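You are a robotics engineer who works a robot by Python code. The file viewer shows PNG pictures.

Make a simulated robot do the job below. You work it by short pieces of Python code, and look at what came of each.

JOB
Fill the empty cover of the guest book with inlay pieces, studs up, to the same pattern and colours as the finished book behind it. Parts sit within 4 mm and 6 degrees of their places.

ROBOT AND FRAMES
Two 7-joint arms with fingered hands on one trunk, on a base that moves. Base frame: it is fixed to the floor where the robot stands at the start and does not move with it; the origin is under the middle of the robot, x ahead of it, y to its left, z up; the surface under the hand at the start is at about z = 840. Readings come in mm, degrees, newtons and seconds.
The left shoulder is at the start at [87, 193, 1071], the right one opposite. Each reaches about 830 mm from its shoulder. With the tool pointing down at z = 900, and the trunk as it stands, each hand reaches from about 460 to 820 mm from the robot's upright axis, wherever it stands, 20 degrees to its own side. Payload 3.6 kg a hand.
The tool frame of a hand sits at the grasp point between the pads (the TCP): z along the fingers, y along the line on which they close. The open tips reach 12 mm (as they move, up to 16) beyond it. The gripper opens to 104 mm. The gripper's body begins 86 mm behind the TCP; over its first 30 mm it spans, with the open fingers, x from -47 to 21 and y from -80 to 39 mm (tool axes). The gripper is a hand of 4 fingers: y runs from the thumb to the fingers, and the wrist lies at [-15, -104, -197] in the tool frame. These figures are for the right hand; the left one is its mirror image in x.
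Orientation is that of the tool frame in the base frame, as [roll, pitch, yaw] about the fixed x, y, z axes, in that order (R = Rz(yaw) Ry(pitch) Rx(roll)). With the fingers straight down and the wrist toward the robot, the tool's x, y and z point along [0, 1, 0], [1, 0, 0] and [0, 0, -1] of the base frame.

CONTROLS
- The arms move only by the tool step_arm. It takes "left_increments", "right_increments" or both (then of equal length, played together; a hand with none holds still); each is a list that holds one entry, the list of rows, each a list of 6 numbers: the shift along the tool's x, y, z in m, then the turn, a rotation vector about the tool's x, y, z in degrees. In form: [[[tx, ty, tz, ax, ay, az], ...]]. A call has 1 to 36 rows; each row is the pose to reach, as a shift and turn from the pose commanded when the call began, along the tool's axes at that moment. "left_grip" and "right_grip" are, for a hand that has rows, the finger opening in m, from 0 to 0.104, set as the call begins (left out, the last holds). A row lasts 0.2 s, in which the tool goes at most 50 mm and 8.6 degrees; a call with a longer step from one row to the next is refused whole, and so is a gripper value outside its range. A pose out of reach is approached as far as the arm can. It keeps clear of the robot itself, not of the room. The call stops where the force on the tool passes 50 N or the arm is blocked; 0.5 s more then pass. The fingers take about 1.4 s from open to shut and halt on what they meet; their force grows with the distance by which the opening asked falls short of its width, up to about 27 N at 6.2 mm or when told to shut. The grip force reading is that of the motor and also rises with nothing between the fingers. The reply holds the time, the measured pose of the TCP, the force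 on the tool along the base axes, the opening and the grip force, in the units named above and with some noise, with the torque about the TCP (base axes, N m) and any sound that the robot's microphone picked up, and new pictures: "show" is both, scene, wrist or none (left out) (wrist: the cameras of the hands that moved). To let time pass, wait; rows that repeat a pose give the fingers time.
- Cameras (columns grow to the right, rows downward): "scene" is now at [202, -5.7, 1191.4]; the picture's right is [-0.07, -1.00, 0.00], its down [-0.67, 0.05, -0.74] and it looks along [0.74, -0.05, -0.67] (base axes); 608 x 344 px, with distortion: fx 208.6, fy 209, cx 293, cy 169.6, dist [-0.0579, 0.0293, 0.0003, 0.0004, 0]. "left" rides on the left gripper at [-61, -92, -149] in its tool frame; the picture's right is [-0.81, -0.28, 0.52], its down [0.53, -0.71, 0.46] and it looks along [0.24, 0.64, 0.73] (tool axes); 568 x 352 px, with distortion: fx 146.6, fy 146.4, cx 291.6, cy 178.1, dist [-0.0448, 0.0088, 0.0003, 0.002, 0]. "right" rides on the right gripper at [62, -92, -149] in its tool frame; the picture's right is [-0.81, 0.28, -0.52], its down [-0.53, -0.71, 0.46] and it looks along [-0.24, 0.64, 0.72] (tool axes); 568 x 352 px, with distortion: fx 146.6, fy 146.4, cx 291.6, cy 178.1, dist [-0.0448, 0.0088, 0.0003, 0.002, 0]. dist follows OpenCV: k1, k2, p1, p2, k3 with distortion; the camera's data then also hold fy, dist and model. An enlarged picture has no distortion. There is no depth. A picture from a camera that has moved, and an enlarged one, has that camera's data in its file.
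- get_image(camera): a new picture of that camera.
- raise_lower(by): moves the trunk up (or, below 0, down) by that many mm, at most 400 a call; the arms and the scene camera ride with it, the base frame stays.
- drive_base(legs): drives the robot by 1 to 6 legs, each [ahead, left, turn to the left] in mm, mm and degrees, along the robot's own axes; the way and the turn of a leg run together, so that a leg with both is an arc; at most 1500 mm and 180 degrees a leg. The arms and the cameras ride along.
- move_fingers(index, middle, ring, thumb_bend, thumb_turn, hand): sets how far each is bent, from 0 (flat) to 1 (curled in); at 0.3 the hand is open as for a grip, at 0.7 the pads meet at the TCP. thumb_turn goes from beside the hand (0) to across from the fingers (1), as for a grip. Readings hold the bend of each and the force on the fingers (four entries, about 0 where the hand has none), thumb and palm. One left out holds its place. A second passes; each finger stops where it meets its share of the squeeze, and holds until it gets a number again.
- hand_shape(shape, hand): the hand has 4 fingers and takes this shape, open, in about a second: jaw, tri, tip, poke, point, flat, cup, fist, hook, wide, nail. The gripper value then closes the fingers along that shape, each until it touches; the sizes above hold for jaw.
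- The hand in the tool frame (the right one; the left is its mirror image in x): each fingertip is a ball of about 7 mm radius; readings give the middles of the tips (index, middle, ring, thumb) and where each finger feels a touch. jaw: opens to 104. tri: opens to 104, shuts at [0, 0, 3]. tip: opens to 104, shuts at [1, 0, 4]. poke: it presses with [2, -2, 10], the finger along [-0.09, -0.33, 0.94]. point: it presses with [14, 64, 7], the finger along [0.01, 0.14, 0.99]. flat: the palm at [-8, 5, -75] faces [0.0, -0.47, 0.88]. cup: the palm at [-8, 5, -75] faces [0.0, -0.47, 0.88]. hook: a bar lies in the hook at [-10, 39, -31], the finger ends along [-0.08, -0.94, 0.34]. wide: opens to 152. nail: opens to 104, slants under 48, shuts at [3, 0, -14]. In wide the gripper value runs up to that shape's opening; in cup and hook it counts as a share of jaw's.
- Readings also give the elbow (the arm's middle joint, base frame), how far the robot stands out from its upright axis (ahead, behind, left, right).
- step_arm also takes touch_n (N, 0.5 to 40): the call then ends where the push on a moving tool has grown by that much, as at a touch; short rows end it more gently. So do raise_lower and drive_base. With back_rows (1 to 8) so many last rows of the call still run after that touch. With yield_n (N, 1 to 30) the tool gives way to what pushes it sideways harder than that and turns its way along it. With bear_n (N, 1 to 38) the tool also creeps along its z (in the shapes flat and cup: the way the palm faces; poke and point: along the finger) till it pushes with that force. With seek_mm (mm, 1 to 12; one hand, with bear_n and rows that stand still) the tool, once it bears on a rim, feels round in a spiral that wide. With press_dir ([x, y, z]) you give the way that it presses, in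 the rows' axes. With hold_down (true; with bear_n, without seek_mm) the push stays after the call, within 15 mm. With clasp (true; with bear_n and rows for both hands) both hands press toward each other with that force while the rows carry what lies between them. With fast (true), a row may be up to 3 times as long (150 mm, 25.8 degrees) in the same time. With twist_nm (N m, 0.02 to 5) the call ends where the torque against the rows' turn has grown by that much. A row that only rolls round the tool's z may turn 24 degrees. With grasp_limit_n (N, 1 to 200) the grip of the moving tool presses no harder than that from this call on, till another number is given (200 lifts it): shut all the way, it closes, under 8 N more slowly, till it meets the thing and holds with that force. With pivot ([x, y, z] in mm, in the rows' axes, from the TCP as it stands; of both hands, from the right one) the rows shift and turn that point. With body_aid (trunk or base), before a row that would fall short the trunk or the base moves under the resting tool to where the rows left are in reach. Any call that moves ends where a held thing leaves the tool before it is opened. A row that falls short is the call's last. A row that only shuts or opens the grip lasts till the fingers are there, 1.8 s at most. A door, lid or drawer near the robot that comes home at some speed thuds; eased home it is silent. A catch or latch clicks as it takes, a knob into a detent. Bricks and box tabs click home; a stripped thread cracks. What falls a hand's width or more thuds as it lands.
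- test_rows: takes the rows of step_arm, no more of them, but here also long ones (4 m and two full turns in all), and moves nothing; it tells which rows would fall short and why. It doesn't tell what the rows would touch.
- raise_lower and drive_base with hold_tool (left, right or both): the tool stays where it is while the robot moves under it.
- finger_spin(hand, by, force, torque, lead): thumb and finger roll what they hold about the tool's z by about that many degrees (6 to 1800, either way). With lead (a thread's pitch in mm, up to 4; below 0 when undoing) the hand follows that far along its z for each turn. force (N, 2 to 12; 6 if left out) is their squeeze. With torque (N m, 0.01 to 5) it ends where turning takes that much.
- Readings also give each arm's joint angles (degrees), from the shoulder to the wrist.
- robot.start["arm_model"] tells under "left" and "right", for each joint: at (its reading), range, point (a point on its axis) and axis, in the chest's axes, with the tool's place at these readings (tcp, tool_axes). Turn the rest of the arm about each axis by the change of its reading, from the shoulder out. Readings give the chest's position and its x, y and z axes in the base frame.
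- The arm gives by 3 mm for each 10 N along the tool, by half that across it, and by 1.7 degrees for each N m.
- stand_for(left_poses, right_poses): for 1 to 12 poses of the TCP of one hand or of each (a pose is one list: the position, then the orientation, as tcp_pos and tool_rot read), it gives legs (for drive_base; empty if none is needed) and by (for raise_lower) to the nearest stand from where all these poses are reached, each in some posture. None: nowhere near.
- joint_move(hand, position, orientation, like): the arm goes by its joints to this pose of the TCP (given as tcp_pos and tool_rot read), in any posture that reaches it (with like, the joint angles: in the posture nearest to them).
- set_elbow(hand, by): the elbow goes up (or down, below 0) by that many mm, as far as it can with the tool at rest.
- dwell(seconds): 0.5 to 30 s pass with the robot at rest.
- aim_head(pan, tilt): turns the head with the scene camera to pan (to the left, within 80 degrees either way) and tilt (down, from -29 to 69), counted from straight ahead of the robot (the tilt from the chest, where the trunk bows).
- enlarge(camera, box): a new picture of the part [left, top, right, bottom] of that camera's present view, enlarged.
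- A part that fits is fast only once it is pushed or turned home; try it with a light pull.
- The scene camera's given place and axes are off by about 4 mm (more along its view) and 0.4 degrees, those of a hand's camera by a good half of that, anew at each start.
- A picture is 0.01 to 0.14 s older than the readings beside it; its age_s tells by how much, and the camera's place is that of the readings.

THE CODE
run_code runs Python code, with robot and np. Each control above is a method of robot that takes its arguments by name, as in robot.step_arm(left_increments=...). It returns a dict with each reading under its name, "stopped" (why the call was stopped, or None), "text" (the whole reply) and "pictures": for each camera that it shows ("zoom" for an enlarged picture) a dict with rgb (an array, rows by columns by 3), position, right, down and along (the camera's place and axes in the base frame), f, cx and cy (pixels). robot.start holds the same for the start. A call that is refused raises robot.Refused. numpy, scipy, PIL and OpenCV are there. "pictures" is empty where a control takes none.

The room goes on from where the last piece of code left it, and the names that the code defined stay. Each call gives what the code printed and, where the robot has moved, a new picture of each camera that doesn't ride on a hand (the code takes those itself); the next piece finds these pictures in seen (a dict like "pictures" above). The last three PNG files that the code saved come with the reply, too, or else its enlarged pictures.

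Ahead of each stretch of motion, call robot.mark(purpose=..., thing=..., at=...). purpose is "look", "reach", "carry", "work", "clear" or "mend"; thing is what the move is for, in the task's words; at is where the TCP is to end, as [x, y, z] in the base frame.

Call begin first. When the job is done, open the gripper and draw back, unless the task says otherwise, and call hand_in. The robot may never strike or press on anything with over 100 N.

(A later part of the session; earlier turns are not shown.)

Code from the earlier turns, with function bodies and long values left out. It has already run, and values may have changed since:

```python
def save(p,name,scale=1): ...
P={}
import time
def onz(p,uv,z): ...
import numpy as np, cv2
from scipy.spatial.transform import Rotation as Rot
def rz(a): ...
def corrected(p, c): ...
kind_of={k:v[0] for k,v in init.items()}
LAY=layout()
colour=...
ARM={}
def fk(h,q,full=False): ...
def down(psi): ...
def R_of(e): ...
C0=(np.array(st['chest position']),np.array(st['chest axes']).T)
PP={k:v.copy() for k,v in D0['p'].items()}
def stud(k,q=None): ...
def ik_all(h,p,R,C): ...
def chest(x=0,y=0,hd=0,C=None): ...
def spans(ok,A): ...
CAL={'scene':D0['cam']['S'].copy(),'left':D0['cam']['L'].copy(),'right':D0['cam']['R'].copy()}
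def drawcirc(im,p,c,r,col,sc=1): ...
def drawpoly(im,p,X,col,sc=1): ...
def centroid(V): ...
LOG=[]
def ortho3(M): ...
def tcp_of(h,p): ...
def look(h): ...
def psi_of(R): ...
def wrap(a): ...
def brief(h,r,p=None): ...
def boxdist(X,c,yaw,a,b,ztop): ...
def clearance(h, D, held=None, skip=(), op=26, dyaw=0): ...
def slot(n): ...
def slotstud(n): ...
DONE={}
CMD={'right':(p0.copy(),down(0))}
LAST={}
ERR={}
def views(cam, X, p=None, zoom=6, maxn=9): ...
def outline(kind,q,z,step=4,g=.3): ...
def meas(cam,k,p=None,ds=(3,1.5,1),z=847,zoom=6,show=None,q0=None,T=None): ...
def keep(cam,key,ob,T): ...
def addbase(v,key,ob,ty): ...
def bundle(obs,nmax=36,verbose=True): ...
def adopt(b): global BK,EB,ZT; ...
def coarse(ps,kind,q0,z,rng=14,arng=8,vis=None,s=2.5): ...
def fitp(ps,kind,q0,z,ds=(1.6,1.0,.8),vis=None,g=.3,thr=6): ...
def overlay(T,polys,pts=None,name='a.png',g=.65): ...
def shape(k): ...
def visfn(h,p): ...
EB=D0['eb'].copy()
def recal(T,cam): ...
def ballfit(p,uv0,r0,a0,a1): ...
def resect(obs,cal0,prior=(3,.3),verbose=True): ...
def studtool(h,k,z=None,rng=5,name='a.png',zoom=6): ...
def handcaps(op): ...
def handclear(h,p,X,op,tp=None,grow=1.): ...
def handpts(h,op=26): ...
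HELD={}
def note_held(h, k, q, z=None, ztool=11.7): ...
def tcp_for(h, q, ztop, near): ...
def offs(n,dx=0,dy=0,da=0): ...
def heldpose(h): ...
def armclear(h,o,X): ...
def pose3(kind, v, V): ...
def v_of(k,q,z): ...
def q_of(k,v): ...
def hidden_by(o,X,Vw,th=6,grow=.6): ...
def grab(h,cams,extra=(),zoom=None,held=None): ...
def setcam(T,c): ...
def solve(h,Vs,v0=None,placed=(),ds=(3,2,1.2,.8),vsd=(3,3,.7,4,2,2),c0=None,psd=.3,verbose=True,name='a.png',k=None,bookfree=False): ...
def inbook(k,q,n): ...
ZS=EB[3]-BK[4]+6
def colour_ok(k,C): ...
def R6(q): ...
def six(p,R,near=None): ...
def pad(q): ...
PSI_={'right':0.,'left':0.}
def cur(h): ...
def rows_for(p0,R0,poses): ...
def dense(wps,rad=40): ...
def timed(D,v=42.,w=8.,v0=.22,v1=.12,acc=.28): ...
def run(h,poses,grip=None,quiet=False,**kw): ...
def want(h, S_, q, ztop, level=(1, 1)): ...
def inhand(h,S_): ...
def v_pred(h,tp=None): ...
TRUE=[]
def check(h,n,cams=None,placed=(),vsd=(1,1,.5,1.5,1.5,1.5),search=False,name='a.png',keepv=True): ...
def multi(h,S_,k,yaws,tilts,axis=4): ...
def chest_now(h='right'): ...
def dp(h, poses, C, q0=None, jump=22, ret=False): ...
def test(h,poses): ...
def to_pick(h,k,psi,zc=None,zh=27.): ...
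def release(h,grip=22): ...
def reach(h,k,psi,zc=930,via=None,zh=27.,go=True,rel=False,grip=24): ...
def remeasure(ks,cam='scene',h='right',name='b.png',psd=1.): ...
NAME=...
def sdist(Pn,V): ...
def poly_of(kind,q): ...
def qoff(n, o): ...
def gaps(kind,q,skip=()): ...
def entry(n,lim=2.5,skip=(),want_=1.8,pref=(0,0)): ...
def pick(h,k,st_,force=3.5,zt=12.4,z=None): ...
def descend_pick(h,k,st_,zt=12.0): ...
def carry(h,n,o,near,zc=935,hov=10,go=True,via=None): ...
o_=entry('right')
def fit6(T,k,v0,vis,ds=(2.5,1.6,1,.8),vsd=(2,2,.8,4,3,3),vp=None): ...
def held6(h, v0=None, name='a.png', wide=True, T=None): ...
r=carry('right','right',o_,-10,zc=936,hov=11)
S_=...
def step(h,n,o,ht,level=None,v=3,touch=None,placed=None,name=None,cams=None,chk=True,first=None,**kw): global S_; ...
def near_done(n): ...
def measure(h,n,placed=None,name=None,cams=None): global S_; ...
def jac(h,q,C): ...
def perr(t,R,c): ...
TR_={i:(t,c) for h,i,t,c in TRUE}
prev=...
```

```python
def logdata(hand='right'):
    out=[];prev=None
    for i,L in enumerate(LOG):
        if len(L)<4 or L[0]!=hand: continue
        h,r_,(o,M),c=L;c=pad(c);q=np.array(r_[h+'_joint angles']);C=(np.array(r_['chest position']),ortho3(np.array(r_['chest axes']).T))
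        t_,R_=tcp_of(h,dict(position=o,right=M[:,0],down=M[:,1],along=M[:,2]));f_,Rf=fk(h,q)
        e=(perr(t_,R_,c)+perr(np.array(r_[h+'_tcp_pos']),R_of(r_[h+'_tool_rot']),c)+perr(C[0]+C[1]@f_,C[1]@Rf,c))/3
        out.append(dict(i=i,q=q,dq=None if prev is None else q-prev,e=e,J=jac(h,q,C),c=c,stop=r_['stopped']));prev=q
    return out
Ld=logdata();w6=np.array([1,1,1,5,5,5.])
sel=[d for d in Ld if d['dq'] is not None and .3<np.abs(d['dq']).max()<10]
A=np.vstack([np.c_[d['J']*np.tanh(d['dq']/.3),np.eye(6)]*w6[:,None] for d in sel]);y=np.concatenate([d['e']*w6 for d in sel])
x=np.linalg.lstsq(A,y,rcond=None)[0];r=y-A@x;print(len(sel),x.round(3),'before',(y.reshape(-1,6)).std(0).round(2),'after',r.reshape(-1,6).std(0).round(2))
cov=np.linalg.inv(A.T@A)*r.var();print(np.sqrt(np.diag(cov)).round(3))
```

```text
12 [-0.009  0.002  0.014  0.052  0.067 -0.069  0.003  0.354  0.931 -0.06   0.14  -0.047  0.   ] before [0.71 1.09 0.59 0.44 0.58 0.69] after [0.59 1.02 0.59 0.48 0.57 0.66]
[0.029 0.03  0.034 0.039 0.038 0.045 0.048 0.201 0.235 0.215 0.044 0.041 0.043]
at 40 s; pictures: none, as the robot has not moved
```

```python
_=step('right','right',o_,6.4,v=2)
```

```text
step [2.89, -1.17, -0.1, 0.42, -0.04, 0.27]
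40.9s [503.0, -344.1, 910.3, -7.6, -0.2, 1.4] cam-cmd [-0.32, 0.3, -0.56, -0.01, 0.18, 0.06] read-cmd [1.4, -0.4, -1.6] F [0.1, -0.3, -0.3] open 3.3 ff [3.7, 1.1, 3.2] q [143.5, 81.5, -104.3, 119.4, -111.5, 68.6, -130.3] | right_touch: [[5.2, 3.6, 3.8], [-3.5, 2.8, 3.8], None, [0.7, -6.3, 4.3]]
  in hand S2 [ 1.36 -0.96 12.34] dyaw 104.62 normal in tool [-1.6 -1.3] fit 100/110
  right dc [0.1  1.   0.43 0.01 0.06 0.13] in 70/91 -0.19 out 146/191 -0.05 L2 156/166 -0.01 S2 86/88 -0.04
  scene dc [ 0.11  0.17  0.51  0.01  0.02 -0.  ] in 131/148 -0.03 out 205/206 -0.01 L2 167/173 -0.00 S2 95/100 +0.03
  true tcp [ 502.23 -344.51  909.11] psi -7.72 minus cmd [-0.77 -0.43 -1.2 ] -0.13
  held S2 [ 501.33 -342.81  897.11   96.64    0.74    0.35] sd [0.21 0.16 0.2  0.13 0.48 0.17] in tool [ 1.59 -0.84 12.02] 104.35
  => off [0.09 0.21 0.05] height 6.23 tilt [0.74 0.35]
  gaps {'wall': 1.06, 'L2': 1.17} neighbours moved {'L2': [-0.0, 0.1, -0.0]}
at 41 s; pictures: scene, 423_zoom.png, 424_zoom.png, 425_zoom.png
```

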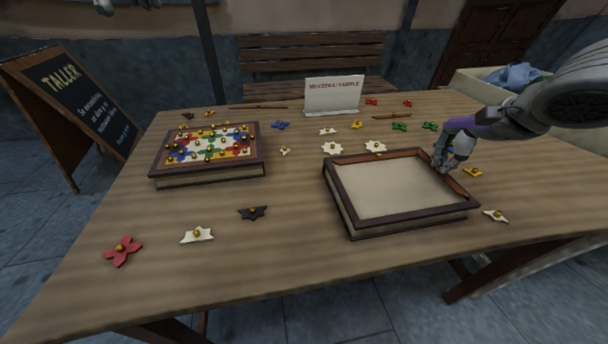

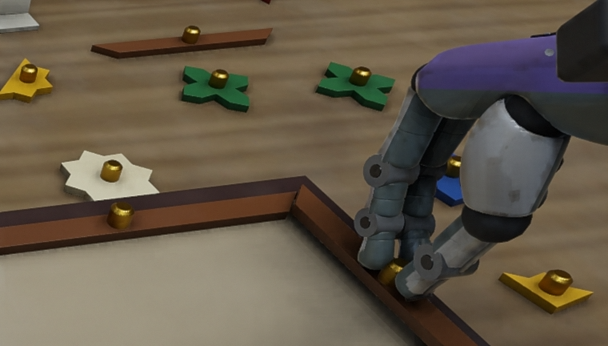

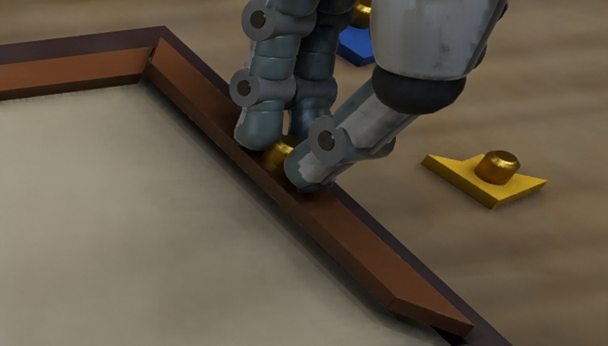

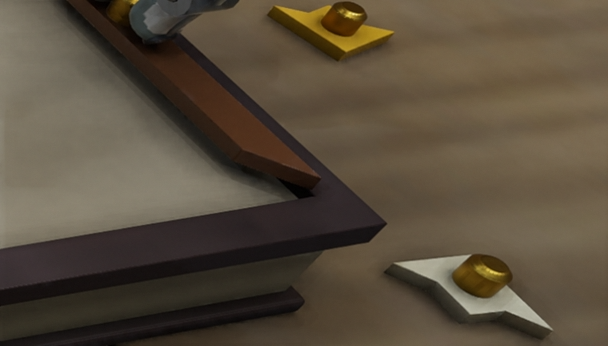

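```python
def insert(h,n,oe,of,hend=0.,name='a.png',mid=2.5,level=None,cams=None):
    k=HELD[h]['k'];strip=len(shape(k))==4;level=level if level is not None else ((1,0) if strip else (1,1));h0=S_['v'][2]-ZS
    a=want(h,S_,qoff(n,oe),ZS+min(h0,max(mid+1,h0-.5)),level=level);b=want(h,S_,qoff(n,oe),ZS+min(mid,h0),level=level);c=want(h,S_,qoff(n,of),ZS+hend,level=level)
    rows=timed(dense([cur(h),a,b,c],.6),v=2.2,w=2.5,v0=.7,v1=.5,acc=.5);r=run(h,rows,touch_n=2.5)
    return measure(h,n,None,name,cams)
_=insert('right','right',o_,(0,-.9,0))
```

```text
42.1s [503.0, -345.2, 904.1, -7.6, -0.1, 1.1] cam-cmd [1.41, 0.53, 2.21, 0.01, 0.12, -0.19] read-cmd [0.9, 0.2, 0.5] F [0.4, 0.2, -0.5] open 3.3 ff [4.0, 0.9, 3.4] q [142.9, 82.1, -104.5, 119.7, -112.6, 67.6, -130.0] | right_touch: [[5.1, 4.2, 4.1], [-4.2, 3.5, 3.9], None, [0.6, -5.8, 4.2]]
  in hand S2 [ 1.82 -1.03 12.41] dyaw 104.51 normal in tool [-4.  -1.2] fit 108/111
  right dc [-0.24  2.82  0.42  0.    0.03  0.08] in 74/92 -0.20 out 145/190 -0.05 L2 167/174 -0.01 S2 84/88 -0.06
  scene dc [ 0.11  0.08  0.4  -0.01  0.01 -0.02] in 131/148 -0.03 out 203/204 -0.03 L2 171/173 +0.02 S2 96/102 +0.04
  true tcp [ 502.41 -345.88  904.65] psi -7.70 minus cmd [-0.58 -0.68  0.56] -0.06
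  held S2 [ 501.5  -343.7   892.68   96.55    3.17   -0.48] sd [0.2  0.15 0.2  0.13 0.47 0.17] in tool [ 2.06 -1.02 11.98] 104.25
  => off [ 0.16 -0.69 -0.04] height 1.80 tilt [ 3.17 -0.48]
  gaps {'wall': 0.18, 'L2': 1.83} neighbours moved {'L2': [-0.0, 0.0, -0.0]}
at 42 s; pictures: scene, a.png
```

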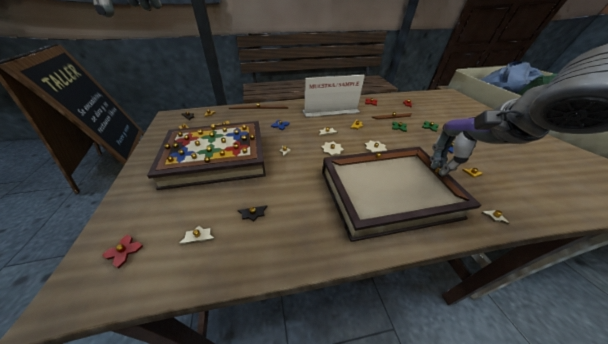

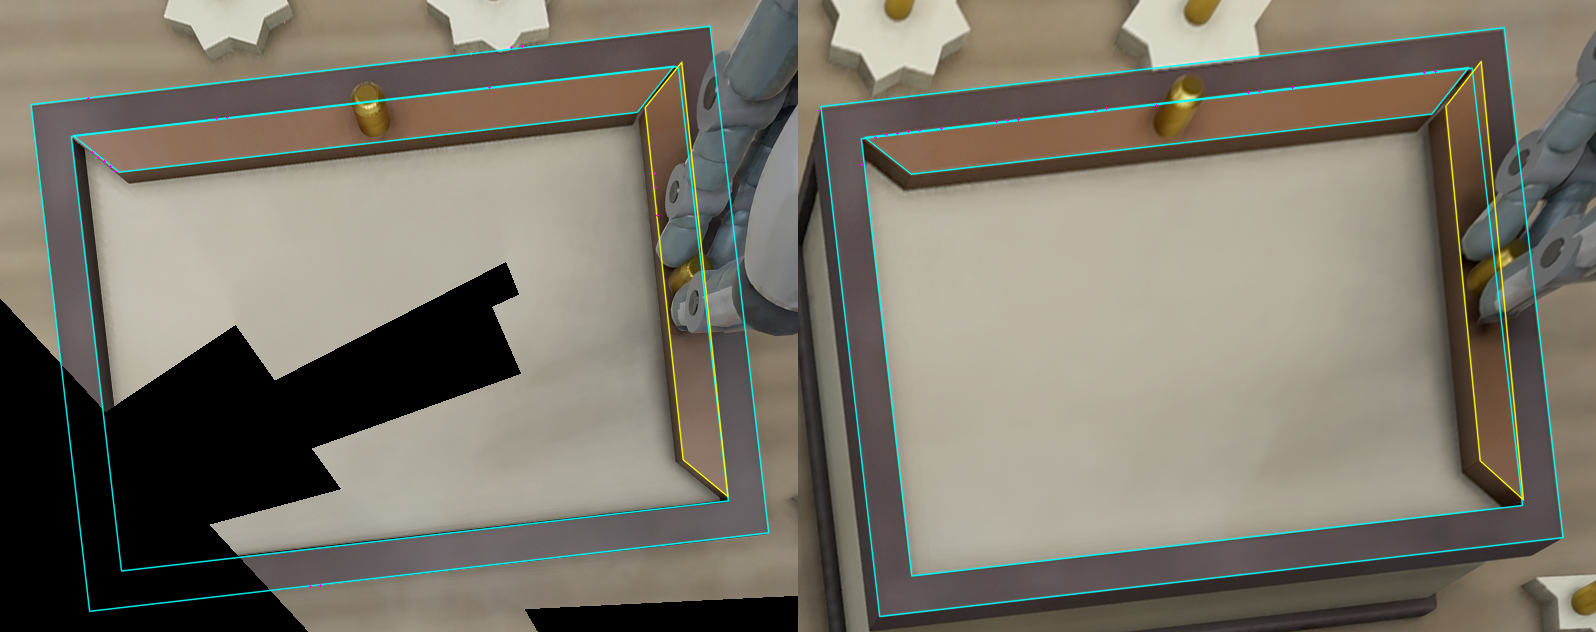

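```python
_=step('right','right',(0.1,-.7,0),-.2,v=2,touch=2,level=(0,0),name='a.png')
```

```text
step [-0.06, -0.02, -2.0, 0.04, -0.0, -0.0]
42.7s [502.9, -345.2, 902.1, -7.6, -0.1, 1.1] cam-cmd [0.07, 0.96, 2.67, -0.07, 0.23, -0.25] read-cmd [1.7, 0.6, -0.6] F [-0.1, 1.0, 0.8] open 3.3 ff [4.2, 0.9, 3.6] q [142.6, 82.1, -104.6, 119.8, -112.8, 67.4, -129.8] | right_touch: [[4.9, 3.9, 4.4], [-3.8, 4.0, 4.1], None, [0.5, -6.0, 4.7]]
  in hand S2 [ 1.57 -1.11 12.24] dyaw 104.59 normal in tool [-2.7 -0.8] fit 107/110
  right dc [ 0.03  1.73  1.36 -0.    0.08 -0.  ] in 90/109 -0.16 out 140/189 -0.05 L2 166/174 -0.03 S2 81/87 -0.05
  scene dc [ 0.26  0.37  0.63  0.02  0.01 -0.01] in 140/175 -0.04 out 201/204 -0.04 L2 166/173 +0.01 S2 89/101 +0.04
  true tcp [ 502.51 -345.69  903.12] psi -7.70 minus cmd [-0.43 -0.47  1.04] -0.1
  held S2 [ 501.6  -343.77  891.23   96.59    2.      0.11] sd [0.21 0.15 0.2  0.13 0.5  0.17] in tool [ 1.79 -0.98 11.91] 104.29
  => off [ 0.25 -0.78  0.01] height 0.35 tilt [2.   0.11]
  gaps {'wall': 0.13, 'L2': 1.79} neighbours moved {'L2': [-0.1, 0.0, -0.0]}
at 43 s; pictures: scene, a.png
```

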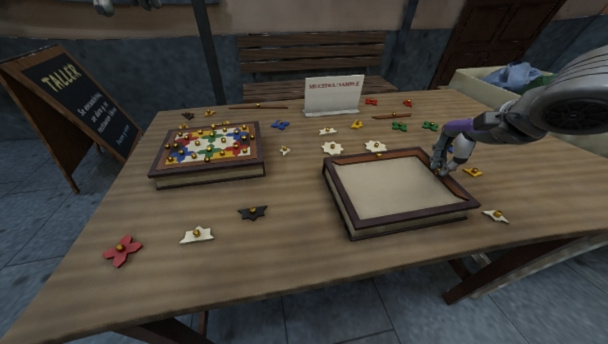

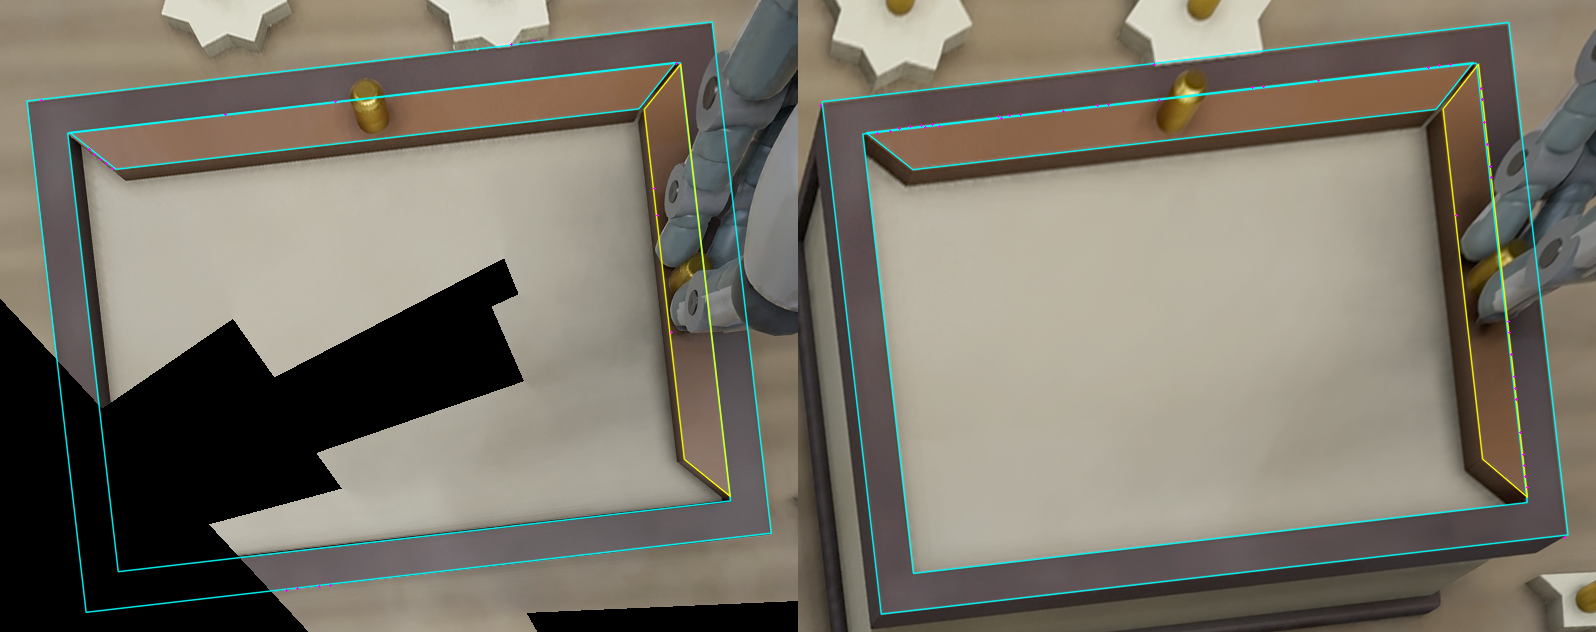

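```python
# usable headings relative to the shoulder-to-TCP direction, by distance (present trunk height, present wrist branch)
Cn=chest_now('right');qn=np.array(LAST['right'][0]['right_joint angles'])
def shoulder(h,C): return C[0]+C[1]@ARM[h]['S']
print(shoulder('right',Cn),shoulder('left',Cn))
def branch_margin(h,p,psi,C,sg5,sg6):
    r=ik_all(h,p,down(psi),C)
    if r is None: return -99
    Q,m,E=r;u=np.sign(Q[:,5])==sg6
    return m[u].max() if u.any() else -99
A=np.arange(-300,120,10)
for rad_dir in(-40,0,40):
    for d in(300,360,420,480,540,600,650,680):
        p=np.r_[shoulder('right',Cn)[:2]+d*np.array([np.cos(np.radians(rad_dir)),np.sin(np.radians(rad_dir))]),915]
        out=[]
        for sg in(1,-1):
            # connected range around the radial direction
            rs=[ik_all('right',p,down(rad_dir+a),Cn) for a in A];good=[None if r is None else r[0][(r[1]>4)&(np.sign(r[0][:,5])==sg)] for r in rs]
            runs=[];i=0
            while i<len(A):
                if good[i] is None or not len(good[i]): i+=1;continue
                j=i;cur_=good[i]
                while j+1<len(A) and good[j+1] is not None and len(good[j+1]):
                    nx=good[j+1][(np.abs(good[j+1][:,None]-cur_[None]).max(-1)<25).any(1)]
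                    if not len(nx): break
                    cur_=nx;j+=1
                runs.append((int(A[i]),int(A[j])));i=j+1
            out.append(runs)
        print(rad_dir,d,'q6>0',out[0],'q6<0',out[1])
```

```text
[  85.76712098 -193.40211654 1074.73240368] [  85.76148535  191.79787486 1074.65118659]
-40 300 q6>0 [(-300, -70), (50, 110)] q6<0 [(-300, -120), (-90, -70), (50, 110)]
-40 360 q6>0 [(-300, -30), (10, 110)] q6<0 [(-300, -140), (-130, -110), (-100, -30), (10, 110)]
-40 420 q6>0 [(-300, 30), (40, 110)] q6<0 [(-300, -150), (-140, 110)]
-40 480 q6>0 [(-300, 30), (40, 110)] q6<0 [(-300, -200), (-160, 110)]
-40 540 q6>0 [(-300, -250), (-120, 20), (30, 110)] q6<0 [(-300, -250), (-120, 110)]
-40 600 q6>0 [(-300, -290), (-90, 20), (30, 70)] q6<0 [(-300, -290), (-90, 70)]
-40 650 q6>0 [(-60, 10), (20, 40)] q6<0 [(-60, 40)]
-40 680 q6>0 [(-40, 0), (10, 20)] q6<0 [(-40, 20)]
0 300 q6>0 [(-300, -140), (-130, -90), (50, 110)] q6<0 [(-300, -120), (50, 110)]
0 360 q6>0 [(-300, -40), (20, 40), (50, 110)] q6<0 [(-300, -140), (-100, -40), (20, 110)]
0 420 q6>0 [(-300, 30), (50, 110)] q6<0 [(-300, -160), (-120, 110)]
0 480 q6>0 [(-300, -200), (-150, 30), (40, 110)] q6<0 [(-300, -200), (-140, 110)]
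0 540 q6>0 [(-300, -250), (-120, 20), (40, 110)] q6<0 [(-300, -250), (-120, 110)]
0 600 q6>0 [(-300, -290), (-90, 20), (30, 70)] q6<0 [(-300, -290), (-90, 70)]
0 650 q6>0 [(-60, 10), (20, 40)] q6<0 [(-60, 40)]
0 680 q6>0 [(-40, 0), (10, 20)] q6<0 [(-40, 20)]
40 300 q6>0 [(-290, -170), (70, 110)] q6<0 [(-290, -170), (70, 110)]
40 360 q6>0 [(-300, -150), (40, 40), (50, 110)] q6<0 [(-300, -150), (40, 110)]
40 420 q6>0 [(-300, -170), (20, 30), (50, 110)] q6<0 [(-300, -170), (20, 110)]
40 480 q6>0 [(-300, -210), (-90, -70), (-20, 30), (40, 110)] q6<0 [(-300, -210), (-90, -70), (-20, 110)]
40 540 q6>0 [(-300, -250), (-80, 20), (40, 110)] q6<0 [(-300, -250), (-80, 110)]
40 600 q6>0 [(-300, -290), (-60, 20), (30, 70)] q6<0 [(-300, -290), (-60, 70)]
40 650 q6>0 [(-30, 10), (30, 40)] q6<0 [(-30, 40)]
40 680 q6>0 [(-10, 0)] q6<0 [(-10, 20)]
at 43 s; pictures: none, as the robot has not moved
```

```python
PP['S2']=q_of('S2',S_['v']);DONE['S2']='right'
from scipy.interpolate import RegularGridInterpolator as RGI
Cs=(np.array([69.6,0,1084.]),C0[1]);SHX=shoulder('right',Cs)
gd=np.arange(-90,81,10);gr=np.arange(260,721,20);gp=np.arange(-210,151,10)
t=time.time();TAB=np.full((2,2,len(gd),len(gr),len(gp)),-30.)
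for zi,z_ in enumerate((862,928)):
    for i,a in enumerate(gd):
        for j,d in enumerate(gr):
            p=np.r_[SHX[:2]+d*np.array([np.cos(np.radians(a)),np.sin(np.radians(a))]),z_]
            for l,b_ in enumerate(gp):
                wd=np.hypot(d-104*np.cos(np.radians(b_)),104*np.sin(np.radians(b_)))
                if wd>620 or wd<280: continue
                r_=ik_all('right',p,down(a+b_),Cs)
                if r_ is None: continue
                Q,m,E=r_
                u=(Q[:,5]>0)&(b_<=30)&((Q[:,6]<60)|(b_<-100));u2=(Q[:,5]<0)&(b_>=-130)
                if u.any(): TAB[0,zi,i,j,l]=max(-30,m[u].max())
                if u2.any(): TAB[1,zi,i,j,l]=max(-30,m[u2].max())
print(time.time()-t)
# the left arm's present branch, seen as a mirrored right arm
rl=LAST['right'][0];pl=np.array(rl['left_tcp_pos']);El=np.array(rl['left_elbow'])
Q,m,E=ik_all('right',pl*[1,-1,1],down(0),Cs);u=np.argsort(np.linalg.norm(E-El*[1,-1,1],axis=1))[:4];print(rl['left_joint angles']);print(Q[u].round(0))
```

```text
61.45163369178772
[135.7, 33.2, -46.9, 85.1, 64.3, -114.5, 38.2]
[[ -45.  148.  135.   85.   63. -116.   37.]
 [ 135.   32.  -45.   85.   63. -116.   37.]
 [ -45.  148.  135.   85. -117.  116. -143.]
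 [ 135.   32.  -45.   85. -117.  116. -143.]]
at 43 s; pictures: none, as the robot has not moved
```

```python
IT=[[RGI((gd,gr,gp),TAB[b,z_],bounds_error=False,fill_value=-30) for z_ in(0,1)] for b in(0,1)]
BR={'right':0,'left':1};PS=np.arange(-220,221,5.)
def tabm(h,stand,xy,psi,zi,br=None):
    x,y,hd=stand;sg=1 if h=='right' else -1;u=(np.asarray(xy)-[x,y])@rz(hd)[:2,:2];u=u*[1,sg]-[SHX[0]+1.6,SHX[1]];a=np.degrees(np.arctan2(u[1],u[0]));rel=(psi-hd)*sg-a
    return IT[BR[h] if br is None else br][zi](np.c_[np.full(len(psi),a),np.full(len(psi),np.hypot(*u)),rel])
def options(k):
    c={'K':'K','Y':'Y','W':'W','R':'R','G':'G','B':'B'}.get(k[0]);c='W' if k[:2]=='St' else c
    return [n for n in LAY if LAY[n][0]==kind_of[k] and (kind_of[k] in('long','short') or colour[n]==c) and n not in DONE.values()]
def score(h,stand,k,n,br=None,stand2=None):
    per={'star':45,'cross':90}.get(kind_of[k],360);d0=(slot(n)[2]-PP[k][2]+per/2)%per-per/2;best=(-30,0,0)
    mp=np.minimum(tabm(h,stand,stud(k),PS,0,br),tabm(h,stand,stud(k),PS,1,br))
    if mp.max()<0: return best
    for d in [d0+per*i for i in range(-3,4) if abs(d0+per*i)<=(230 if per==360 else 140)]:
        m=np.minimum(mp,tabm(h,stand2 or stand,slotstud(n),PS+d,1,br));j=m.argmax()
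        if m[j]>best[0]+.01: best=(m[j],PS[j],d)
    return best
todo=[k for k in PP if k not in DONE and k not in('Yx','Rh')]
def report(stand,br=None,thr=3):
    print('stand',stand,'to edge %.0f'%(-149-((np.array(stand[:2])-EB[:2])@rz(EB[2])[:2,:2])[0]))
    for k in todo:
        s=[(n,h[0],*[int(round(v)) for v in sc]) for n in options(k) for h in('right','left') for sc in[score(h,stand,k,n,br if h=='right' else None)] if sc[0]>thr]
        if s: print('  ',k,s)
report((0,0,0))
def search(need,xs,ys,hs,hand,br=None):
    out=[]
    for y in ys:
        for dist in xs:
            x=EB[0]+(-149-dist-(y-EB[1])*np.sin(np.radians(EB[2])))/np.cos(np.radians(EB[2]))
            for hd in hs:
                s=[max(score(hand,(x,y,hd),k,n,br)[0] for n in ns) for k,ns in need];out.append((min(s),np.round(s).astype(int).tolist(),(round(x),y,hd),dist))
    out.sort(key=lambda o:-(o[0]+.1*np.mean(o[1])));return out
t=time.time()
for o in search([('L1',['near']),('Yq1',['qFR']),('K1',['hL']),('Yh1',['hFL','hNR']),('B1',['cFR'])],(170,200,230),range(-40,200,40),range(-50,1,10),'left')[:6]: print(o)
for o in search([('S1',['left']),('R1',['cFL']),('G1',['cFM']),('G2',['cNM']),('Yh2',['hFL','hNR']),('Wh1',['hNL'])],(170,200,230),range(-600,-300,40),range(10,61,10),'right')[:6]: print(o)
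print(time.time()-t)
```

```text
stand (0, 0, 0) to edge 310
   Wh1 [('hFR', 'r', 9, -30, -184)]
   Yh2 [('hFL', 'r', 5, -15, -49)]
   Wq1 [('qFL', 'r', 13, 20, -220), ('qNR', 'r', 16, -40, -40)]
   St1 [('sL', 'r', 15, 15, -67), ('sL', 'l', 18, -40, -67), ('sR', 'r', 20, -5, 23), ('sR', 'l', 13, -45, -22)]
   St2 [('sL', 'r', 18, -70, -139), ('sR', 'r', 20, -25, 41)]
   B2 [('cFR', 'r', 25, -30, 35), ('cNL', 'r', 11, -90, -55)]
   Yq2 [('qFR', 'r', 7, -155, 168), ('qNL', 'r', 13, -150, -12)]
   Wq2 [('qFL', 'r', 20, -90, 94), ('qNR', 'r', 16, -130, -86)]
   K2 [('hL', 'r', 10, -175, 89), ('hL', 'l', 24, -150, 89), ('hR', 'r', 16, 60, -91)]
   Wh2 [('hFR', 'r', 11, 75, -180), ('hFR', 'l', 5, 120, -180), ('hNL', 'l', 24, -100, 0)]
   R2 [('cFL', 'r', 6, 75, -97), ('cFL', 'l', 27, -85, -7), ('cNR', 'l', 7, -65, -7)]
(np.float64(16.754220103992477), [17, 41, 17, 36, 42], (92, 160, -50), 200)
(np.float64(13.078413466071959), [16, 46, 13, 40, 45], (66, 120, -50), 230)
(np.float64(12.947326521828819), [13, 42, 18, 40, 43], (62, 160, -50), 230)
(np.float64(12.646650343487408), [13, 39, 19, 32, 43], (122, 160, -50), 170)
(np.float64(11.640729726091669), [12, 45, 12, 37, 45], (96, 120, -50), 200)
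(np.float64(11.454529261252482), [11, 31, 23, 33, 32], (92, 160, -40), 200)
(np.float64(13.679254834771502), [34, 29, 19, 20, 18, 14], (149, -600, 60), 230)
(np.float64(12.551484925664099), [13, 20, 23, 23, 16, 13], (136, -480, 60), 230)
(np.float64(11.871436040845396), [20, 18, 20, 22, 15, 12], (140, -520, 60), 230)
(np.float64(11.359419756216306), [27, 22, 20, 21, 16, 11], (145, -560, 60), 230)
(np.float64(11.483575846325252), [19, 19, 21, 20, 12, 11], (170, -520, 60), 200)
(np.float64(10.931216058663157), [12, 21, 22, 23, 13, 11], (166, -480, 60), 200)
3.2229132652282715
at 43 s; pictures: none, as the robot has not moved
```

```python
for s_ in[(92,150,-45),(100,110,-35),(150,-520,52)]: report(s_,thr=6)
for o in search([('L1',['near']),('Yq1',['qFR']),('K1',['hR']),('Yh1',['hNR']),('B1',['cFR'])],(170,200),range(0,240,40),range(-60,-19,10),'left')[:4]: print(o)
```

```text
stand (92, 150, -45) to edge 201
   K1 [('hL', 'l', 19, -50, -36), ('hR', 'l', 26, 80, -216)]
   Yq1 [('qFR', 'l', 35, -30, -83)]
   L1 [('near', 'l', 14, -40, 10)]
   Yh1 [('hFL', 'l', 27, -90, 57), ('hNR', 'l', 36, 20, -123)]
   B1 [('cFR', 'l', 37, -80, -6), ('cNL', 'l', 42, -50, -96)]
   Wh1 [('hFR', 'l', 20, 35, -184), ('hNL', 'l', 28, -100, -4)]
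   Yh2 [('hFL', 'l', 14, -35, -49)]
   Wq1 [('qFL', 'l', 19, -150, 140), ('qNR', 'r', 8, 10, -40), ('qNR', 'l', 33, -80, -40)]
   St1 [('sL', 'r', 17, -10, -22), ('sL', 'l', 45, -105, -22), ('sR', 'r', 17, -10, -67), ('sR', 'l', 42, -75, -22)]
   St2 [('sL', 'r', 18, -30, -4), ('sL', 'l', 41, -70, -49), ('sR', 'r', 18, -30, -4), ('sR', 'l', 41, -65, -49)]
   Wq2 [('qFL', 'r', 25, -90, 94), ('qFL', 'l', 14, -90, 94), ('qNR', 'r', 15, -25, -86), ('qNR', 'l', 12, -70, -86)]
stand (100, 110, -35) to edge 198
   K1 [('hL', 'l', 15, -50, -36), ('hR', 'l', 23, 80, -216)]
   Yq1 [('qFR', 'l', 33, -10, -83)]
   Yh1 [('hFL', 'l', 22, -90, 57), ('hNR', 'l', 34, 10, -123)]
   B1 [('cFR', 'l', 34, -90, -6), ('cNL', 'l', 39, -50, -96)]
   Wh1 [('hFR', 'l', 17, 35, -184), ('hNL', 'l', 22, -100, -4)]
   Yh2 [('hFL', 'l', 13, -35, -49)]
   Wq1 [('qFL', 'r', 8, 5, -220), ('qFL', 'l', 16, -130, 140), ('qNR', 'r', 20, 15, -40), ('qNR', 'l', 29, -70, -40)]
   St1 [('sL', 'r', 20, -15, 23), ('sL', 'l', 40, -55, -67), ('sR', 'r', 27, -25, 23), ('sR', 'l', 33, -40, -67)]
   St2 [('sL', 'r', 20, -35, 41), ('sL', 'l', 36, -70, -49), ('sR', 'r', 28, -45, 41), ('sR', 'l', 33, -55, -49)]
   Yq2 [('qNL', 'r', 6, -105, -12)]
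   Wq2 [('qFL', 'r', 22, -80, 94), ('qNR', 'r', 15, -20, -86)]
stand (150, -520, 52) to edge 220
   Wh1 [('hFR', 'r', 20, 35, -184)]
   Yh2 [('hFL', 'r', 14, 40, -49)]
   R1 [('cFL', 'r', 19, 20, 75), ('cNR', 'r', 24, -35, -105)]
   S1 [('left', 'r', 22, 5, 90)]
   G1 [('cFM', 'r', 21, -40, -103), ('cNM', 'r', 22, -30, -103)]
   G2 [('cFM', 'r', 20, -55, -88), ('cNM', 'r', 22, -45, -88)]
   St1 [('sL', 'r', 18, -20, -112), ('sL', 'l', 22, 5, -67), ('sR', 'r', 18, -15, -112), ('sR', 'l', 22, 5, -67)]
   St2 [('sL', 'r', 19, 5, -139), ('sL', 'l', 16, -15, -94), ('sR', 'r', 19, 5, -139), ('sR', 'l', 16, -15, -94)]
   B2 [('cFR', 'r', 21, -185, 35), ('cNL', 'r', 16, -165, 35)]
   K2 [('hL', 'l', 10, -5, 89), ('hR', 'r', 9, 25, -91), ('hR', 'l', 26, 5, -91)]
   Wh2 [('hFR', 'l', 26, 105, -180), ('hNL', 'l', 7, -10, 0)]
(np.float64(22.233095063854808), [22, 46, 32, 38, 46], (87, 200, -60), 200)
(np.float64(21.792623859165897), [22, 43, 39, 33, 46], (117, 200, -60), 170)
(np.float64(20.31933400665737), [20, 35, 29, 33, 35], (117, 200, -50), 170)
(np.float64(17.33927713989695), [17, 45, 39, 38, 46], (92, 160, -60), 200)
at 43 s; pictures: none, as the robot has not moved
```

```python
def base_now():
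    r=max((LAST[h][0] for h in LAST),key=lambda r:r['clock']);return np.array(r['robot x, y, heading'],float)
def as_here(stand,q):
    b=base_now();q=pad(q);u=(q[:2]-stand[:2])@rz(stand[2])[:2,:2];return np.r_[b[:2]+rz(b[2])[:2,:2]@u,q[2],q[3]-stand[2]+b[2],0,0]
pl_=look('left');CMD['left']=tcp_of('left',pl_);LAST['left']=(LAST['right'][0],pl_);ERR['left']=np.zeros(6);PSI_['left']=0
SL=np.array([92,160,-50.])
def dry(h,stand,k,n,psi,d):
    s=stud(k);t_=slotstud(n);m=(s+t_)/2
    W=[np.r_[s,930,psi],np.r_[s,859,psi],np.r_[s,935,psi],np.r_[m,935,psi+d/2],np.r_[t_,935,psi+d],np.r_[t_,902,psi+d]]
    c=cur(h);W=[as_here(stand,q) for q in W]
    if abs(W[0][3]-c[3])>90: W=[(c+W[0])/2]+W
    return test(h,W)
for k,n in[('L1','near'),('Yq1','qFR'),('Wq1','qNR'),('B1','cFR'),('K1','hR'),('Yh1','hNR'),('Wh1','hFR')]:
    sc=score('left',SL,k,n);print(k,n,np.round(sc),dry('left',SL,k,n,*sc[1:]))
pc=corrected(P['scene'],CAL['scene'])
print('right leg top',onz(pc,[(575,238)],800),'foot',onz(pc,[(450,300)],0),'left leg',[onz(pc,[(155,323),(190,343)],z_).round(0).tolist() for z_ in(800,700,600)])
```

```text
L1 near [ 17. -45.  10.] every row is in reach
Yq1 qFR [ 41.   0. -83.] every row is in reach
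Wq1 qNR [ 34. -90. -40.] every row is in reach
B1 cFR [ 42. -80.  -6.] every row is in reach
K1 hR [  31.   80. -216.] every row is in reach
Yh1 hNR [  36.   20. -123.] every row is in reach
Wh1 hFR [  23.   30. -184.] every row is in reach
right leg top [[ 380.90800844 -600.18195738  800.        ]] foot [[ 461.20693659 -831.88903195    0.        ]] left leg [[[288.0, 204.0, 800.0], [260.0, 142.0, 800.0]], [[311.0, 258.0, 700.0], [275.0, 180.0, 700.0]], [[333.0, 311.0, 600.0], [290.0, 218.0, 600.0]]]
at 43 s; pictures: scene
```

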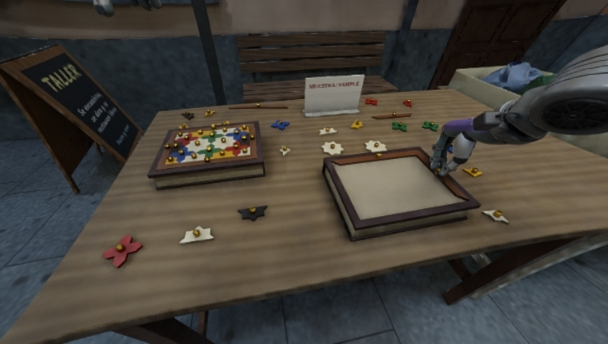

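```python
def park(h,tgt,rel=True,grip=24):
    c=cur(h);pre=[c+[0,0,dz,0,0,0] for dz in(.7,1.3,5,13)] if rel else [];c=pre[-1] if rel else c
    D=dense([c,np.r_[c[:2],c[2]+40,c[3:]],pad(tgt)],[(30,40)]);rows=pre+list(timed(D,v0=.35));tt=test(h,rows);print(len(rows),tt,clearance(h,D)['hand'])
    if tt.startswith('every'):
        robot.mark(purpose='clear',thing=NAME[HELD[h]['k']] if h in HELD else 'guest book',at=[float(v) for v in tgt[:3]]);HELD.pop(h,None);return run(h,rows,grip=grip)
r=park('right',[520,-260,1060,5])
_=remeasure(['L2','S2'],cam=['scene','right'])
```

```text
11 every row is in reach [('S2', 8.9, np.float64(0.0)), ('book', 13.2, np.float64(0.0)), ('L2', 101.4, np.float64(0.0))]
46.4s [520.0, -260.0, 1060.0, 5.0, 0.0, 0.0] cam-cmd [-0.35, -0.44, 0.55, 0.03, 0.14, 0.19] read-cmd [2.2, 0.2, -0.5] F [0.0, 0.1, 0.3] open 22.2 ff [0.0, 0.0, 0.0] q [150.5, 65.6, -86.1, 110.0, -93.8, 84.0, -139.7]
   L2 far off [ 0.66  0.26 -0.  ] moved [-0.18 -0.03 -0.03] sd [0.07 0.2  0.06] n 313
   S2 right off [ 0.32 -1.07 -0.1 ] moved [ 0.07 -0.29 -0.1 ] sd [0.24 0.1  0.11] n 195
at 46 s; pictures: scene, b.png
```

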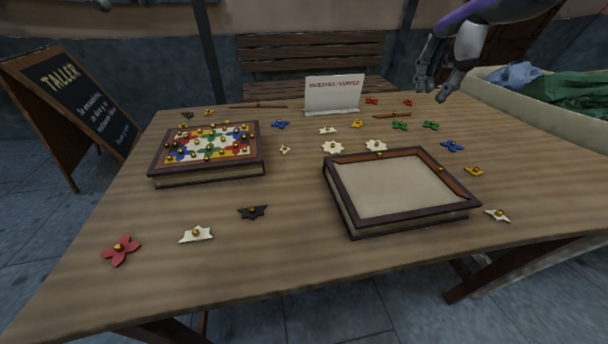

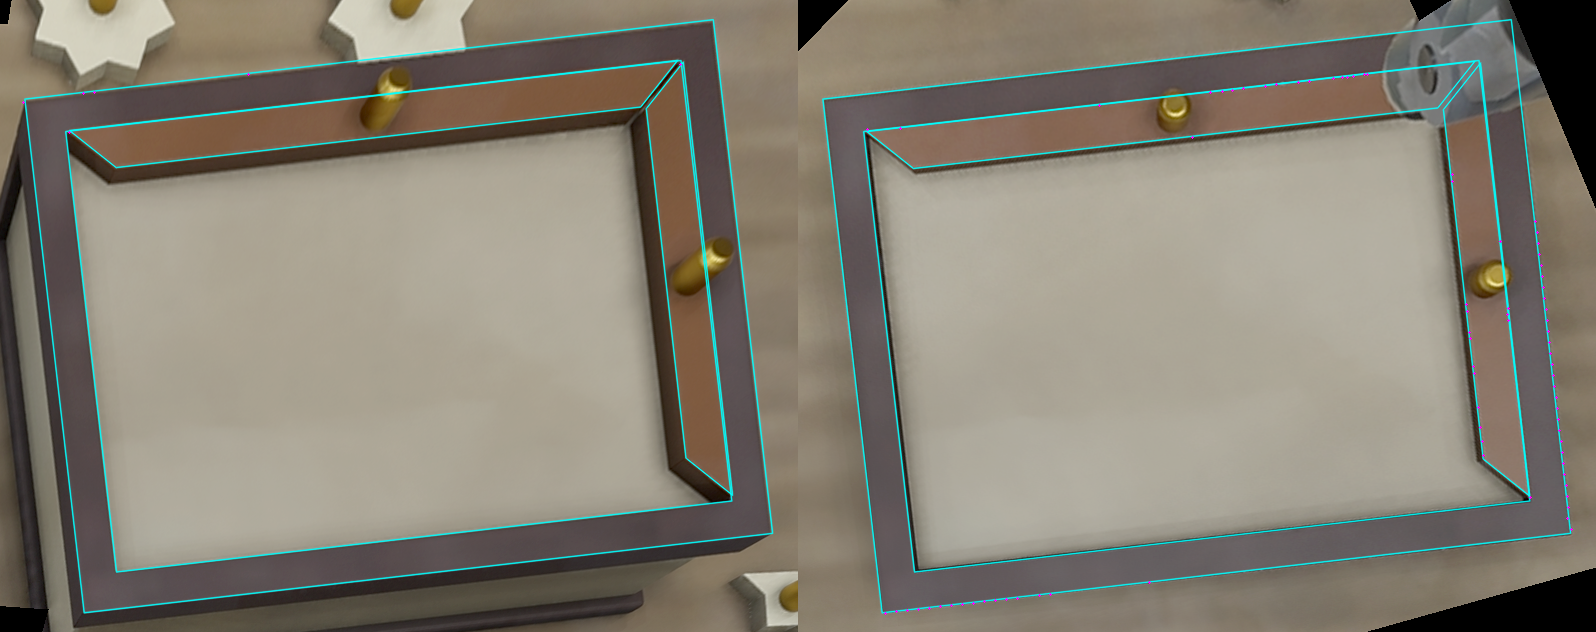

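```python
def sync(r):
    for h in('left','right'):
        p=look(h);LAST[h]=(r,p);t,R=tcp_of(h,p);PSI_[h]=six(t,R,PSI_[h])[3];CMD[h]=(t,R);ERR[h]=np.zeros(6)
def drive(stand):
    b=base_now();th=stand[2]-b[2];d=(np.asarray(stand[:2])-b[:2])@rz(b[2])[:2,:2];a=np.radians(th)/2
    v=(a/np.sin(a) if abs(a)>1e-6 else 1)*rz(-th/2)[:2,:2]@d;print('leg',v.round(1),th)
    r=robot.drive_base(legs=[[float(v[0]),float(v[1]),float(th)]])
    for h in PSI_: PSI_[h]+=th
    sync(r);print(r['stopped'],r['clock'],r['robot x, y, heading'],r['chest position'],r['stands out'],cur('left').round(1),cur('right').round(1),[k for k in r if k not in robot.start]);return r
s=stud('L1');robot.mark(purpose='reach',thing=NAME['L1'],at=[float(s[0]),float(s[1]),859])
r=robot.hand_shape(shape='tri',hand='left');print(r['left_fingertips'])
r=drive(SL)
save(LAST['left'][1],'a.png',1.5);save(LAST['right'][1],'b.png',1.5)
```

```text
[[-7.4, 57.6, 2.7], [8.1, 59.1, 3.9], [25.3, -7.5, -50.7], [0.2, -59.0, 1.8]]
leg [ 17.7 190.7] -50.0
None 50.1 [96.8, 154.9, -50.2] [135.7, 101.2, 1081.0] [645.0, 284.0, 423.0, 533.0] [ 597.9 -164.8 1174.1  -50.2   -0.1   -0. ] [ 223.1 -412.  1060.6  -45.3    0.2    0. ] []
at 50 s; pictures: scene, a.png, b.png
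```

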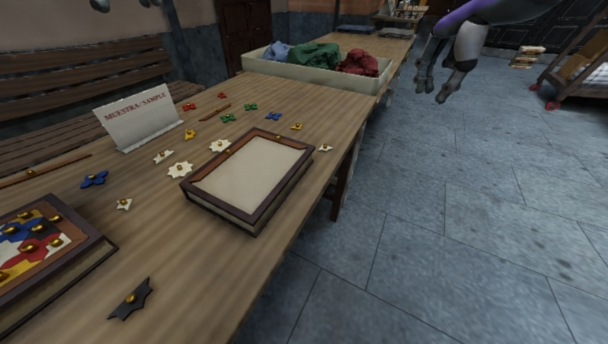

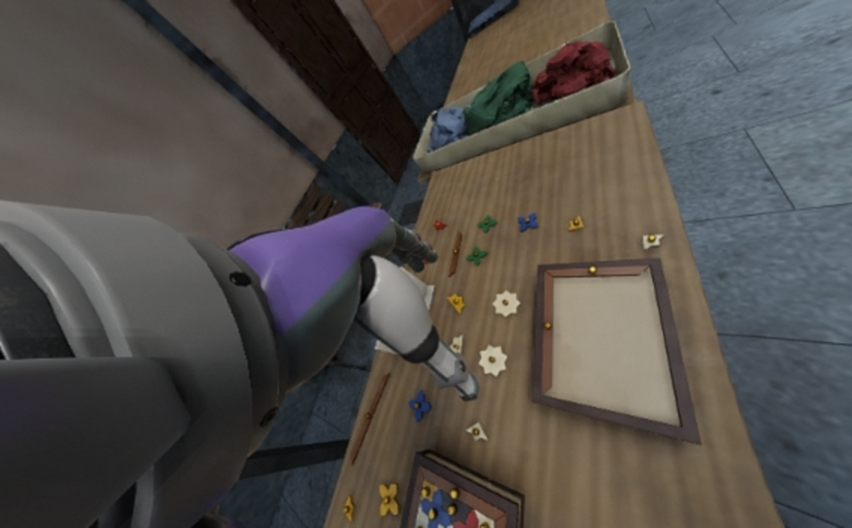

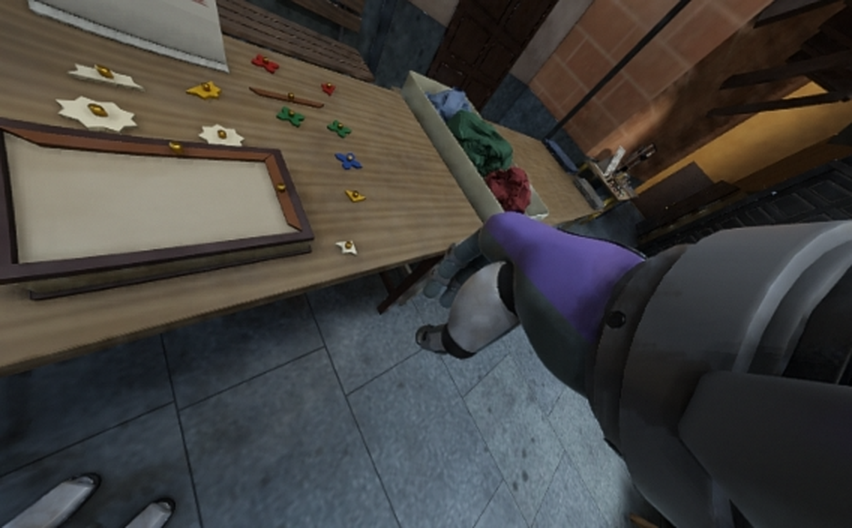

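```python
Vs=grab('left',['left','scene','right']);S0=solve('left',Vs,None,placed=['L2','S2'],ds=(6,4,2,1,.8),name='a.png')
print({k:inbook(k,q,DONE[k]).round(2) for k,q in S0['p'].items()})
o_=entry('near')
for a in(-45,-35,-25,-15):
    print(a,np.round([tabm('left',base_now(),stud('L1'),np.array([a*1.]),0)[0],tabm('left',base_now(),slotstud('near'),np.array([a+10.]),1)[0]]),dry('left',base_now(),'L1','near',a,10),clearance('left',[np.r_[stud('L1'),859,a]],skip=['L1'])['hand'])
```

```text
left dc [ 0.5   0.05 -0.94 -0.11  0.02 -0.07] in 126/132 +0.03 out 186/220 +0.03 L2 132/176 +0.15 S2 97/125 -0.15
  scene dc [ 2.41 -0.82  1.73  0.02  0.03 -0.  ] in 175/183 -0.04 out 174/217 -0.04 L2 172/173 +0.01 S2 123/123 -0.03
  right dc [ 0.96  1.55 -0.18 -0.02  0.11  0.01] in 159/184 +0.02 out 137/219 +0.02 L2 174/174 -0.01 S2 120/123 -0.10
  true tcp [ 596.81 -164.26 1174.38] psi -50.12 minus cmd [-1.11  0.52  0.23] 0.1
{'L2': array([ 0.54,  0.41, -0.  ]), 'S2': array([ 0.42, -0.81, -0.03])}
entry near [ 0.37  0.07 -0.01] {'wall': 1.28, 'S2': 1.28}
-45 [25. 15.] every row is in reach [('Yx', 106.2, np.float64(0.0)), ('sample', 108.6, np.float64(0.0)), ('Yq1', 126.9, np.float64(0.0))]
-35 [32. 15.] every row is in reach [('Yx', 105.9, np.float64(0.0)), ('sample', 106.1, np.float64(0.0)), ('B1', 125.2, np.float64(0.0))]
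-25 [37. 14.] every row is in reach [('sample', 106.0, np.float64(0.0)), ('Yx', 107.4, np.float64(0.0)), ('B1', 118.1, np.float64(0.0))]
-15 [40. 11.] every row is in reach [('sample', 110.3, np.float64(0.0)), ('Yx', 110.5, np.float64(0.0)), ('sign', 111.0, np.float64(0.0))]
at 50 s; pictures: scene, a.png
```

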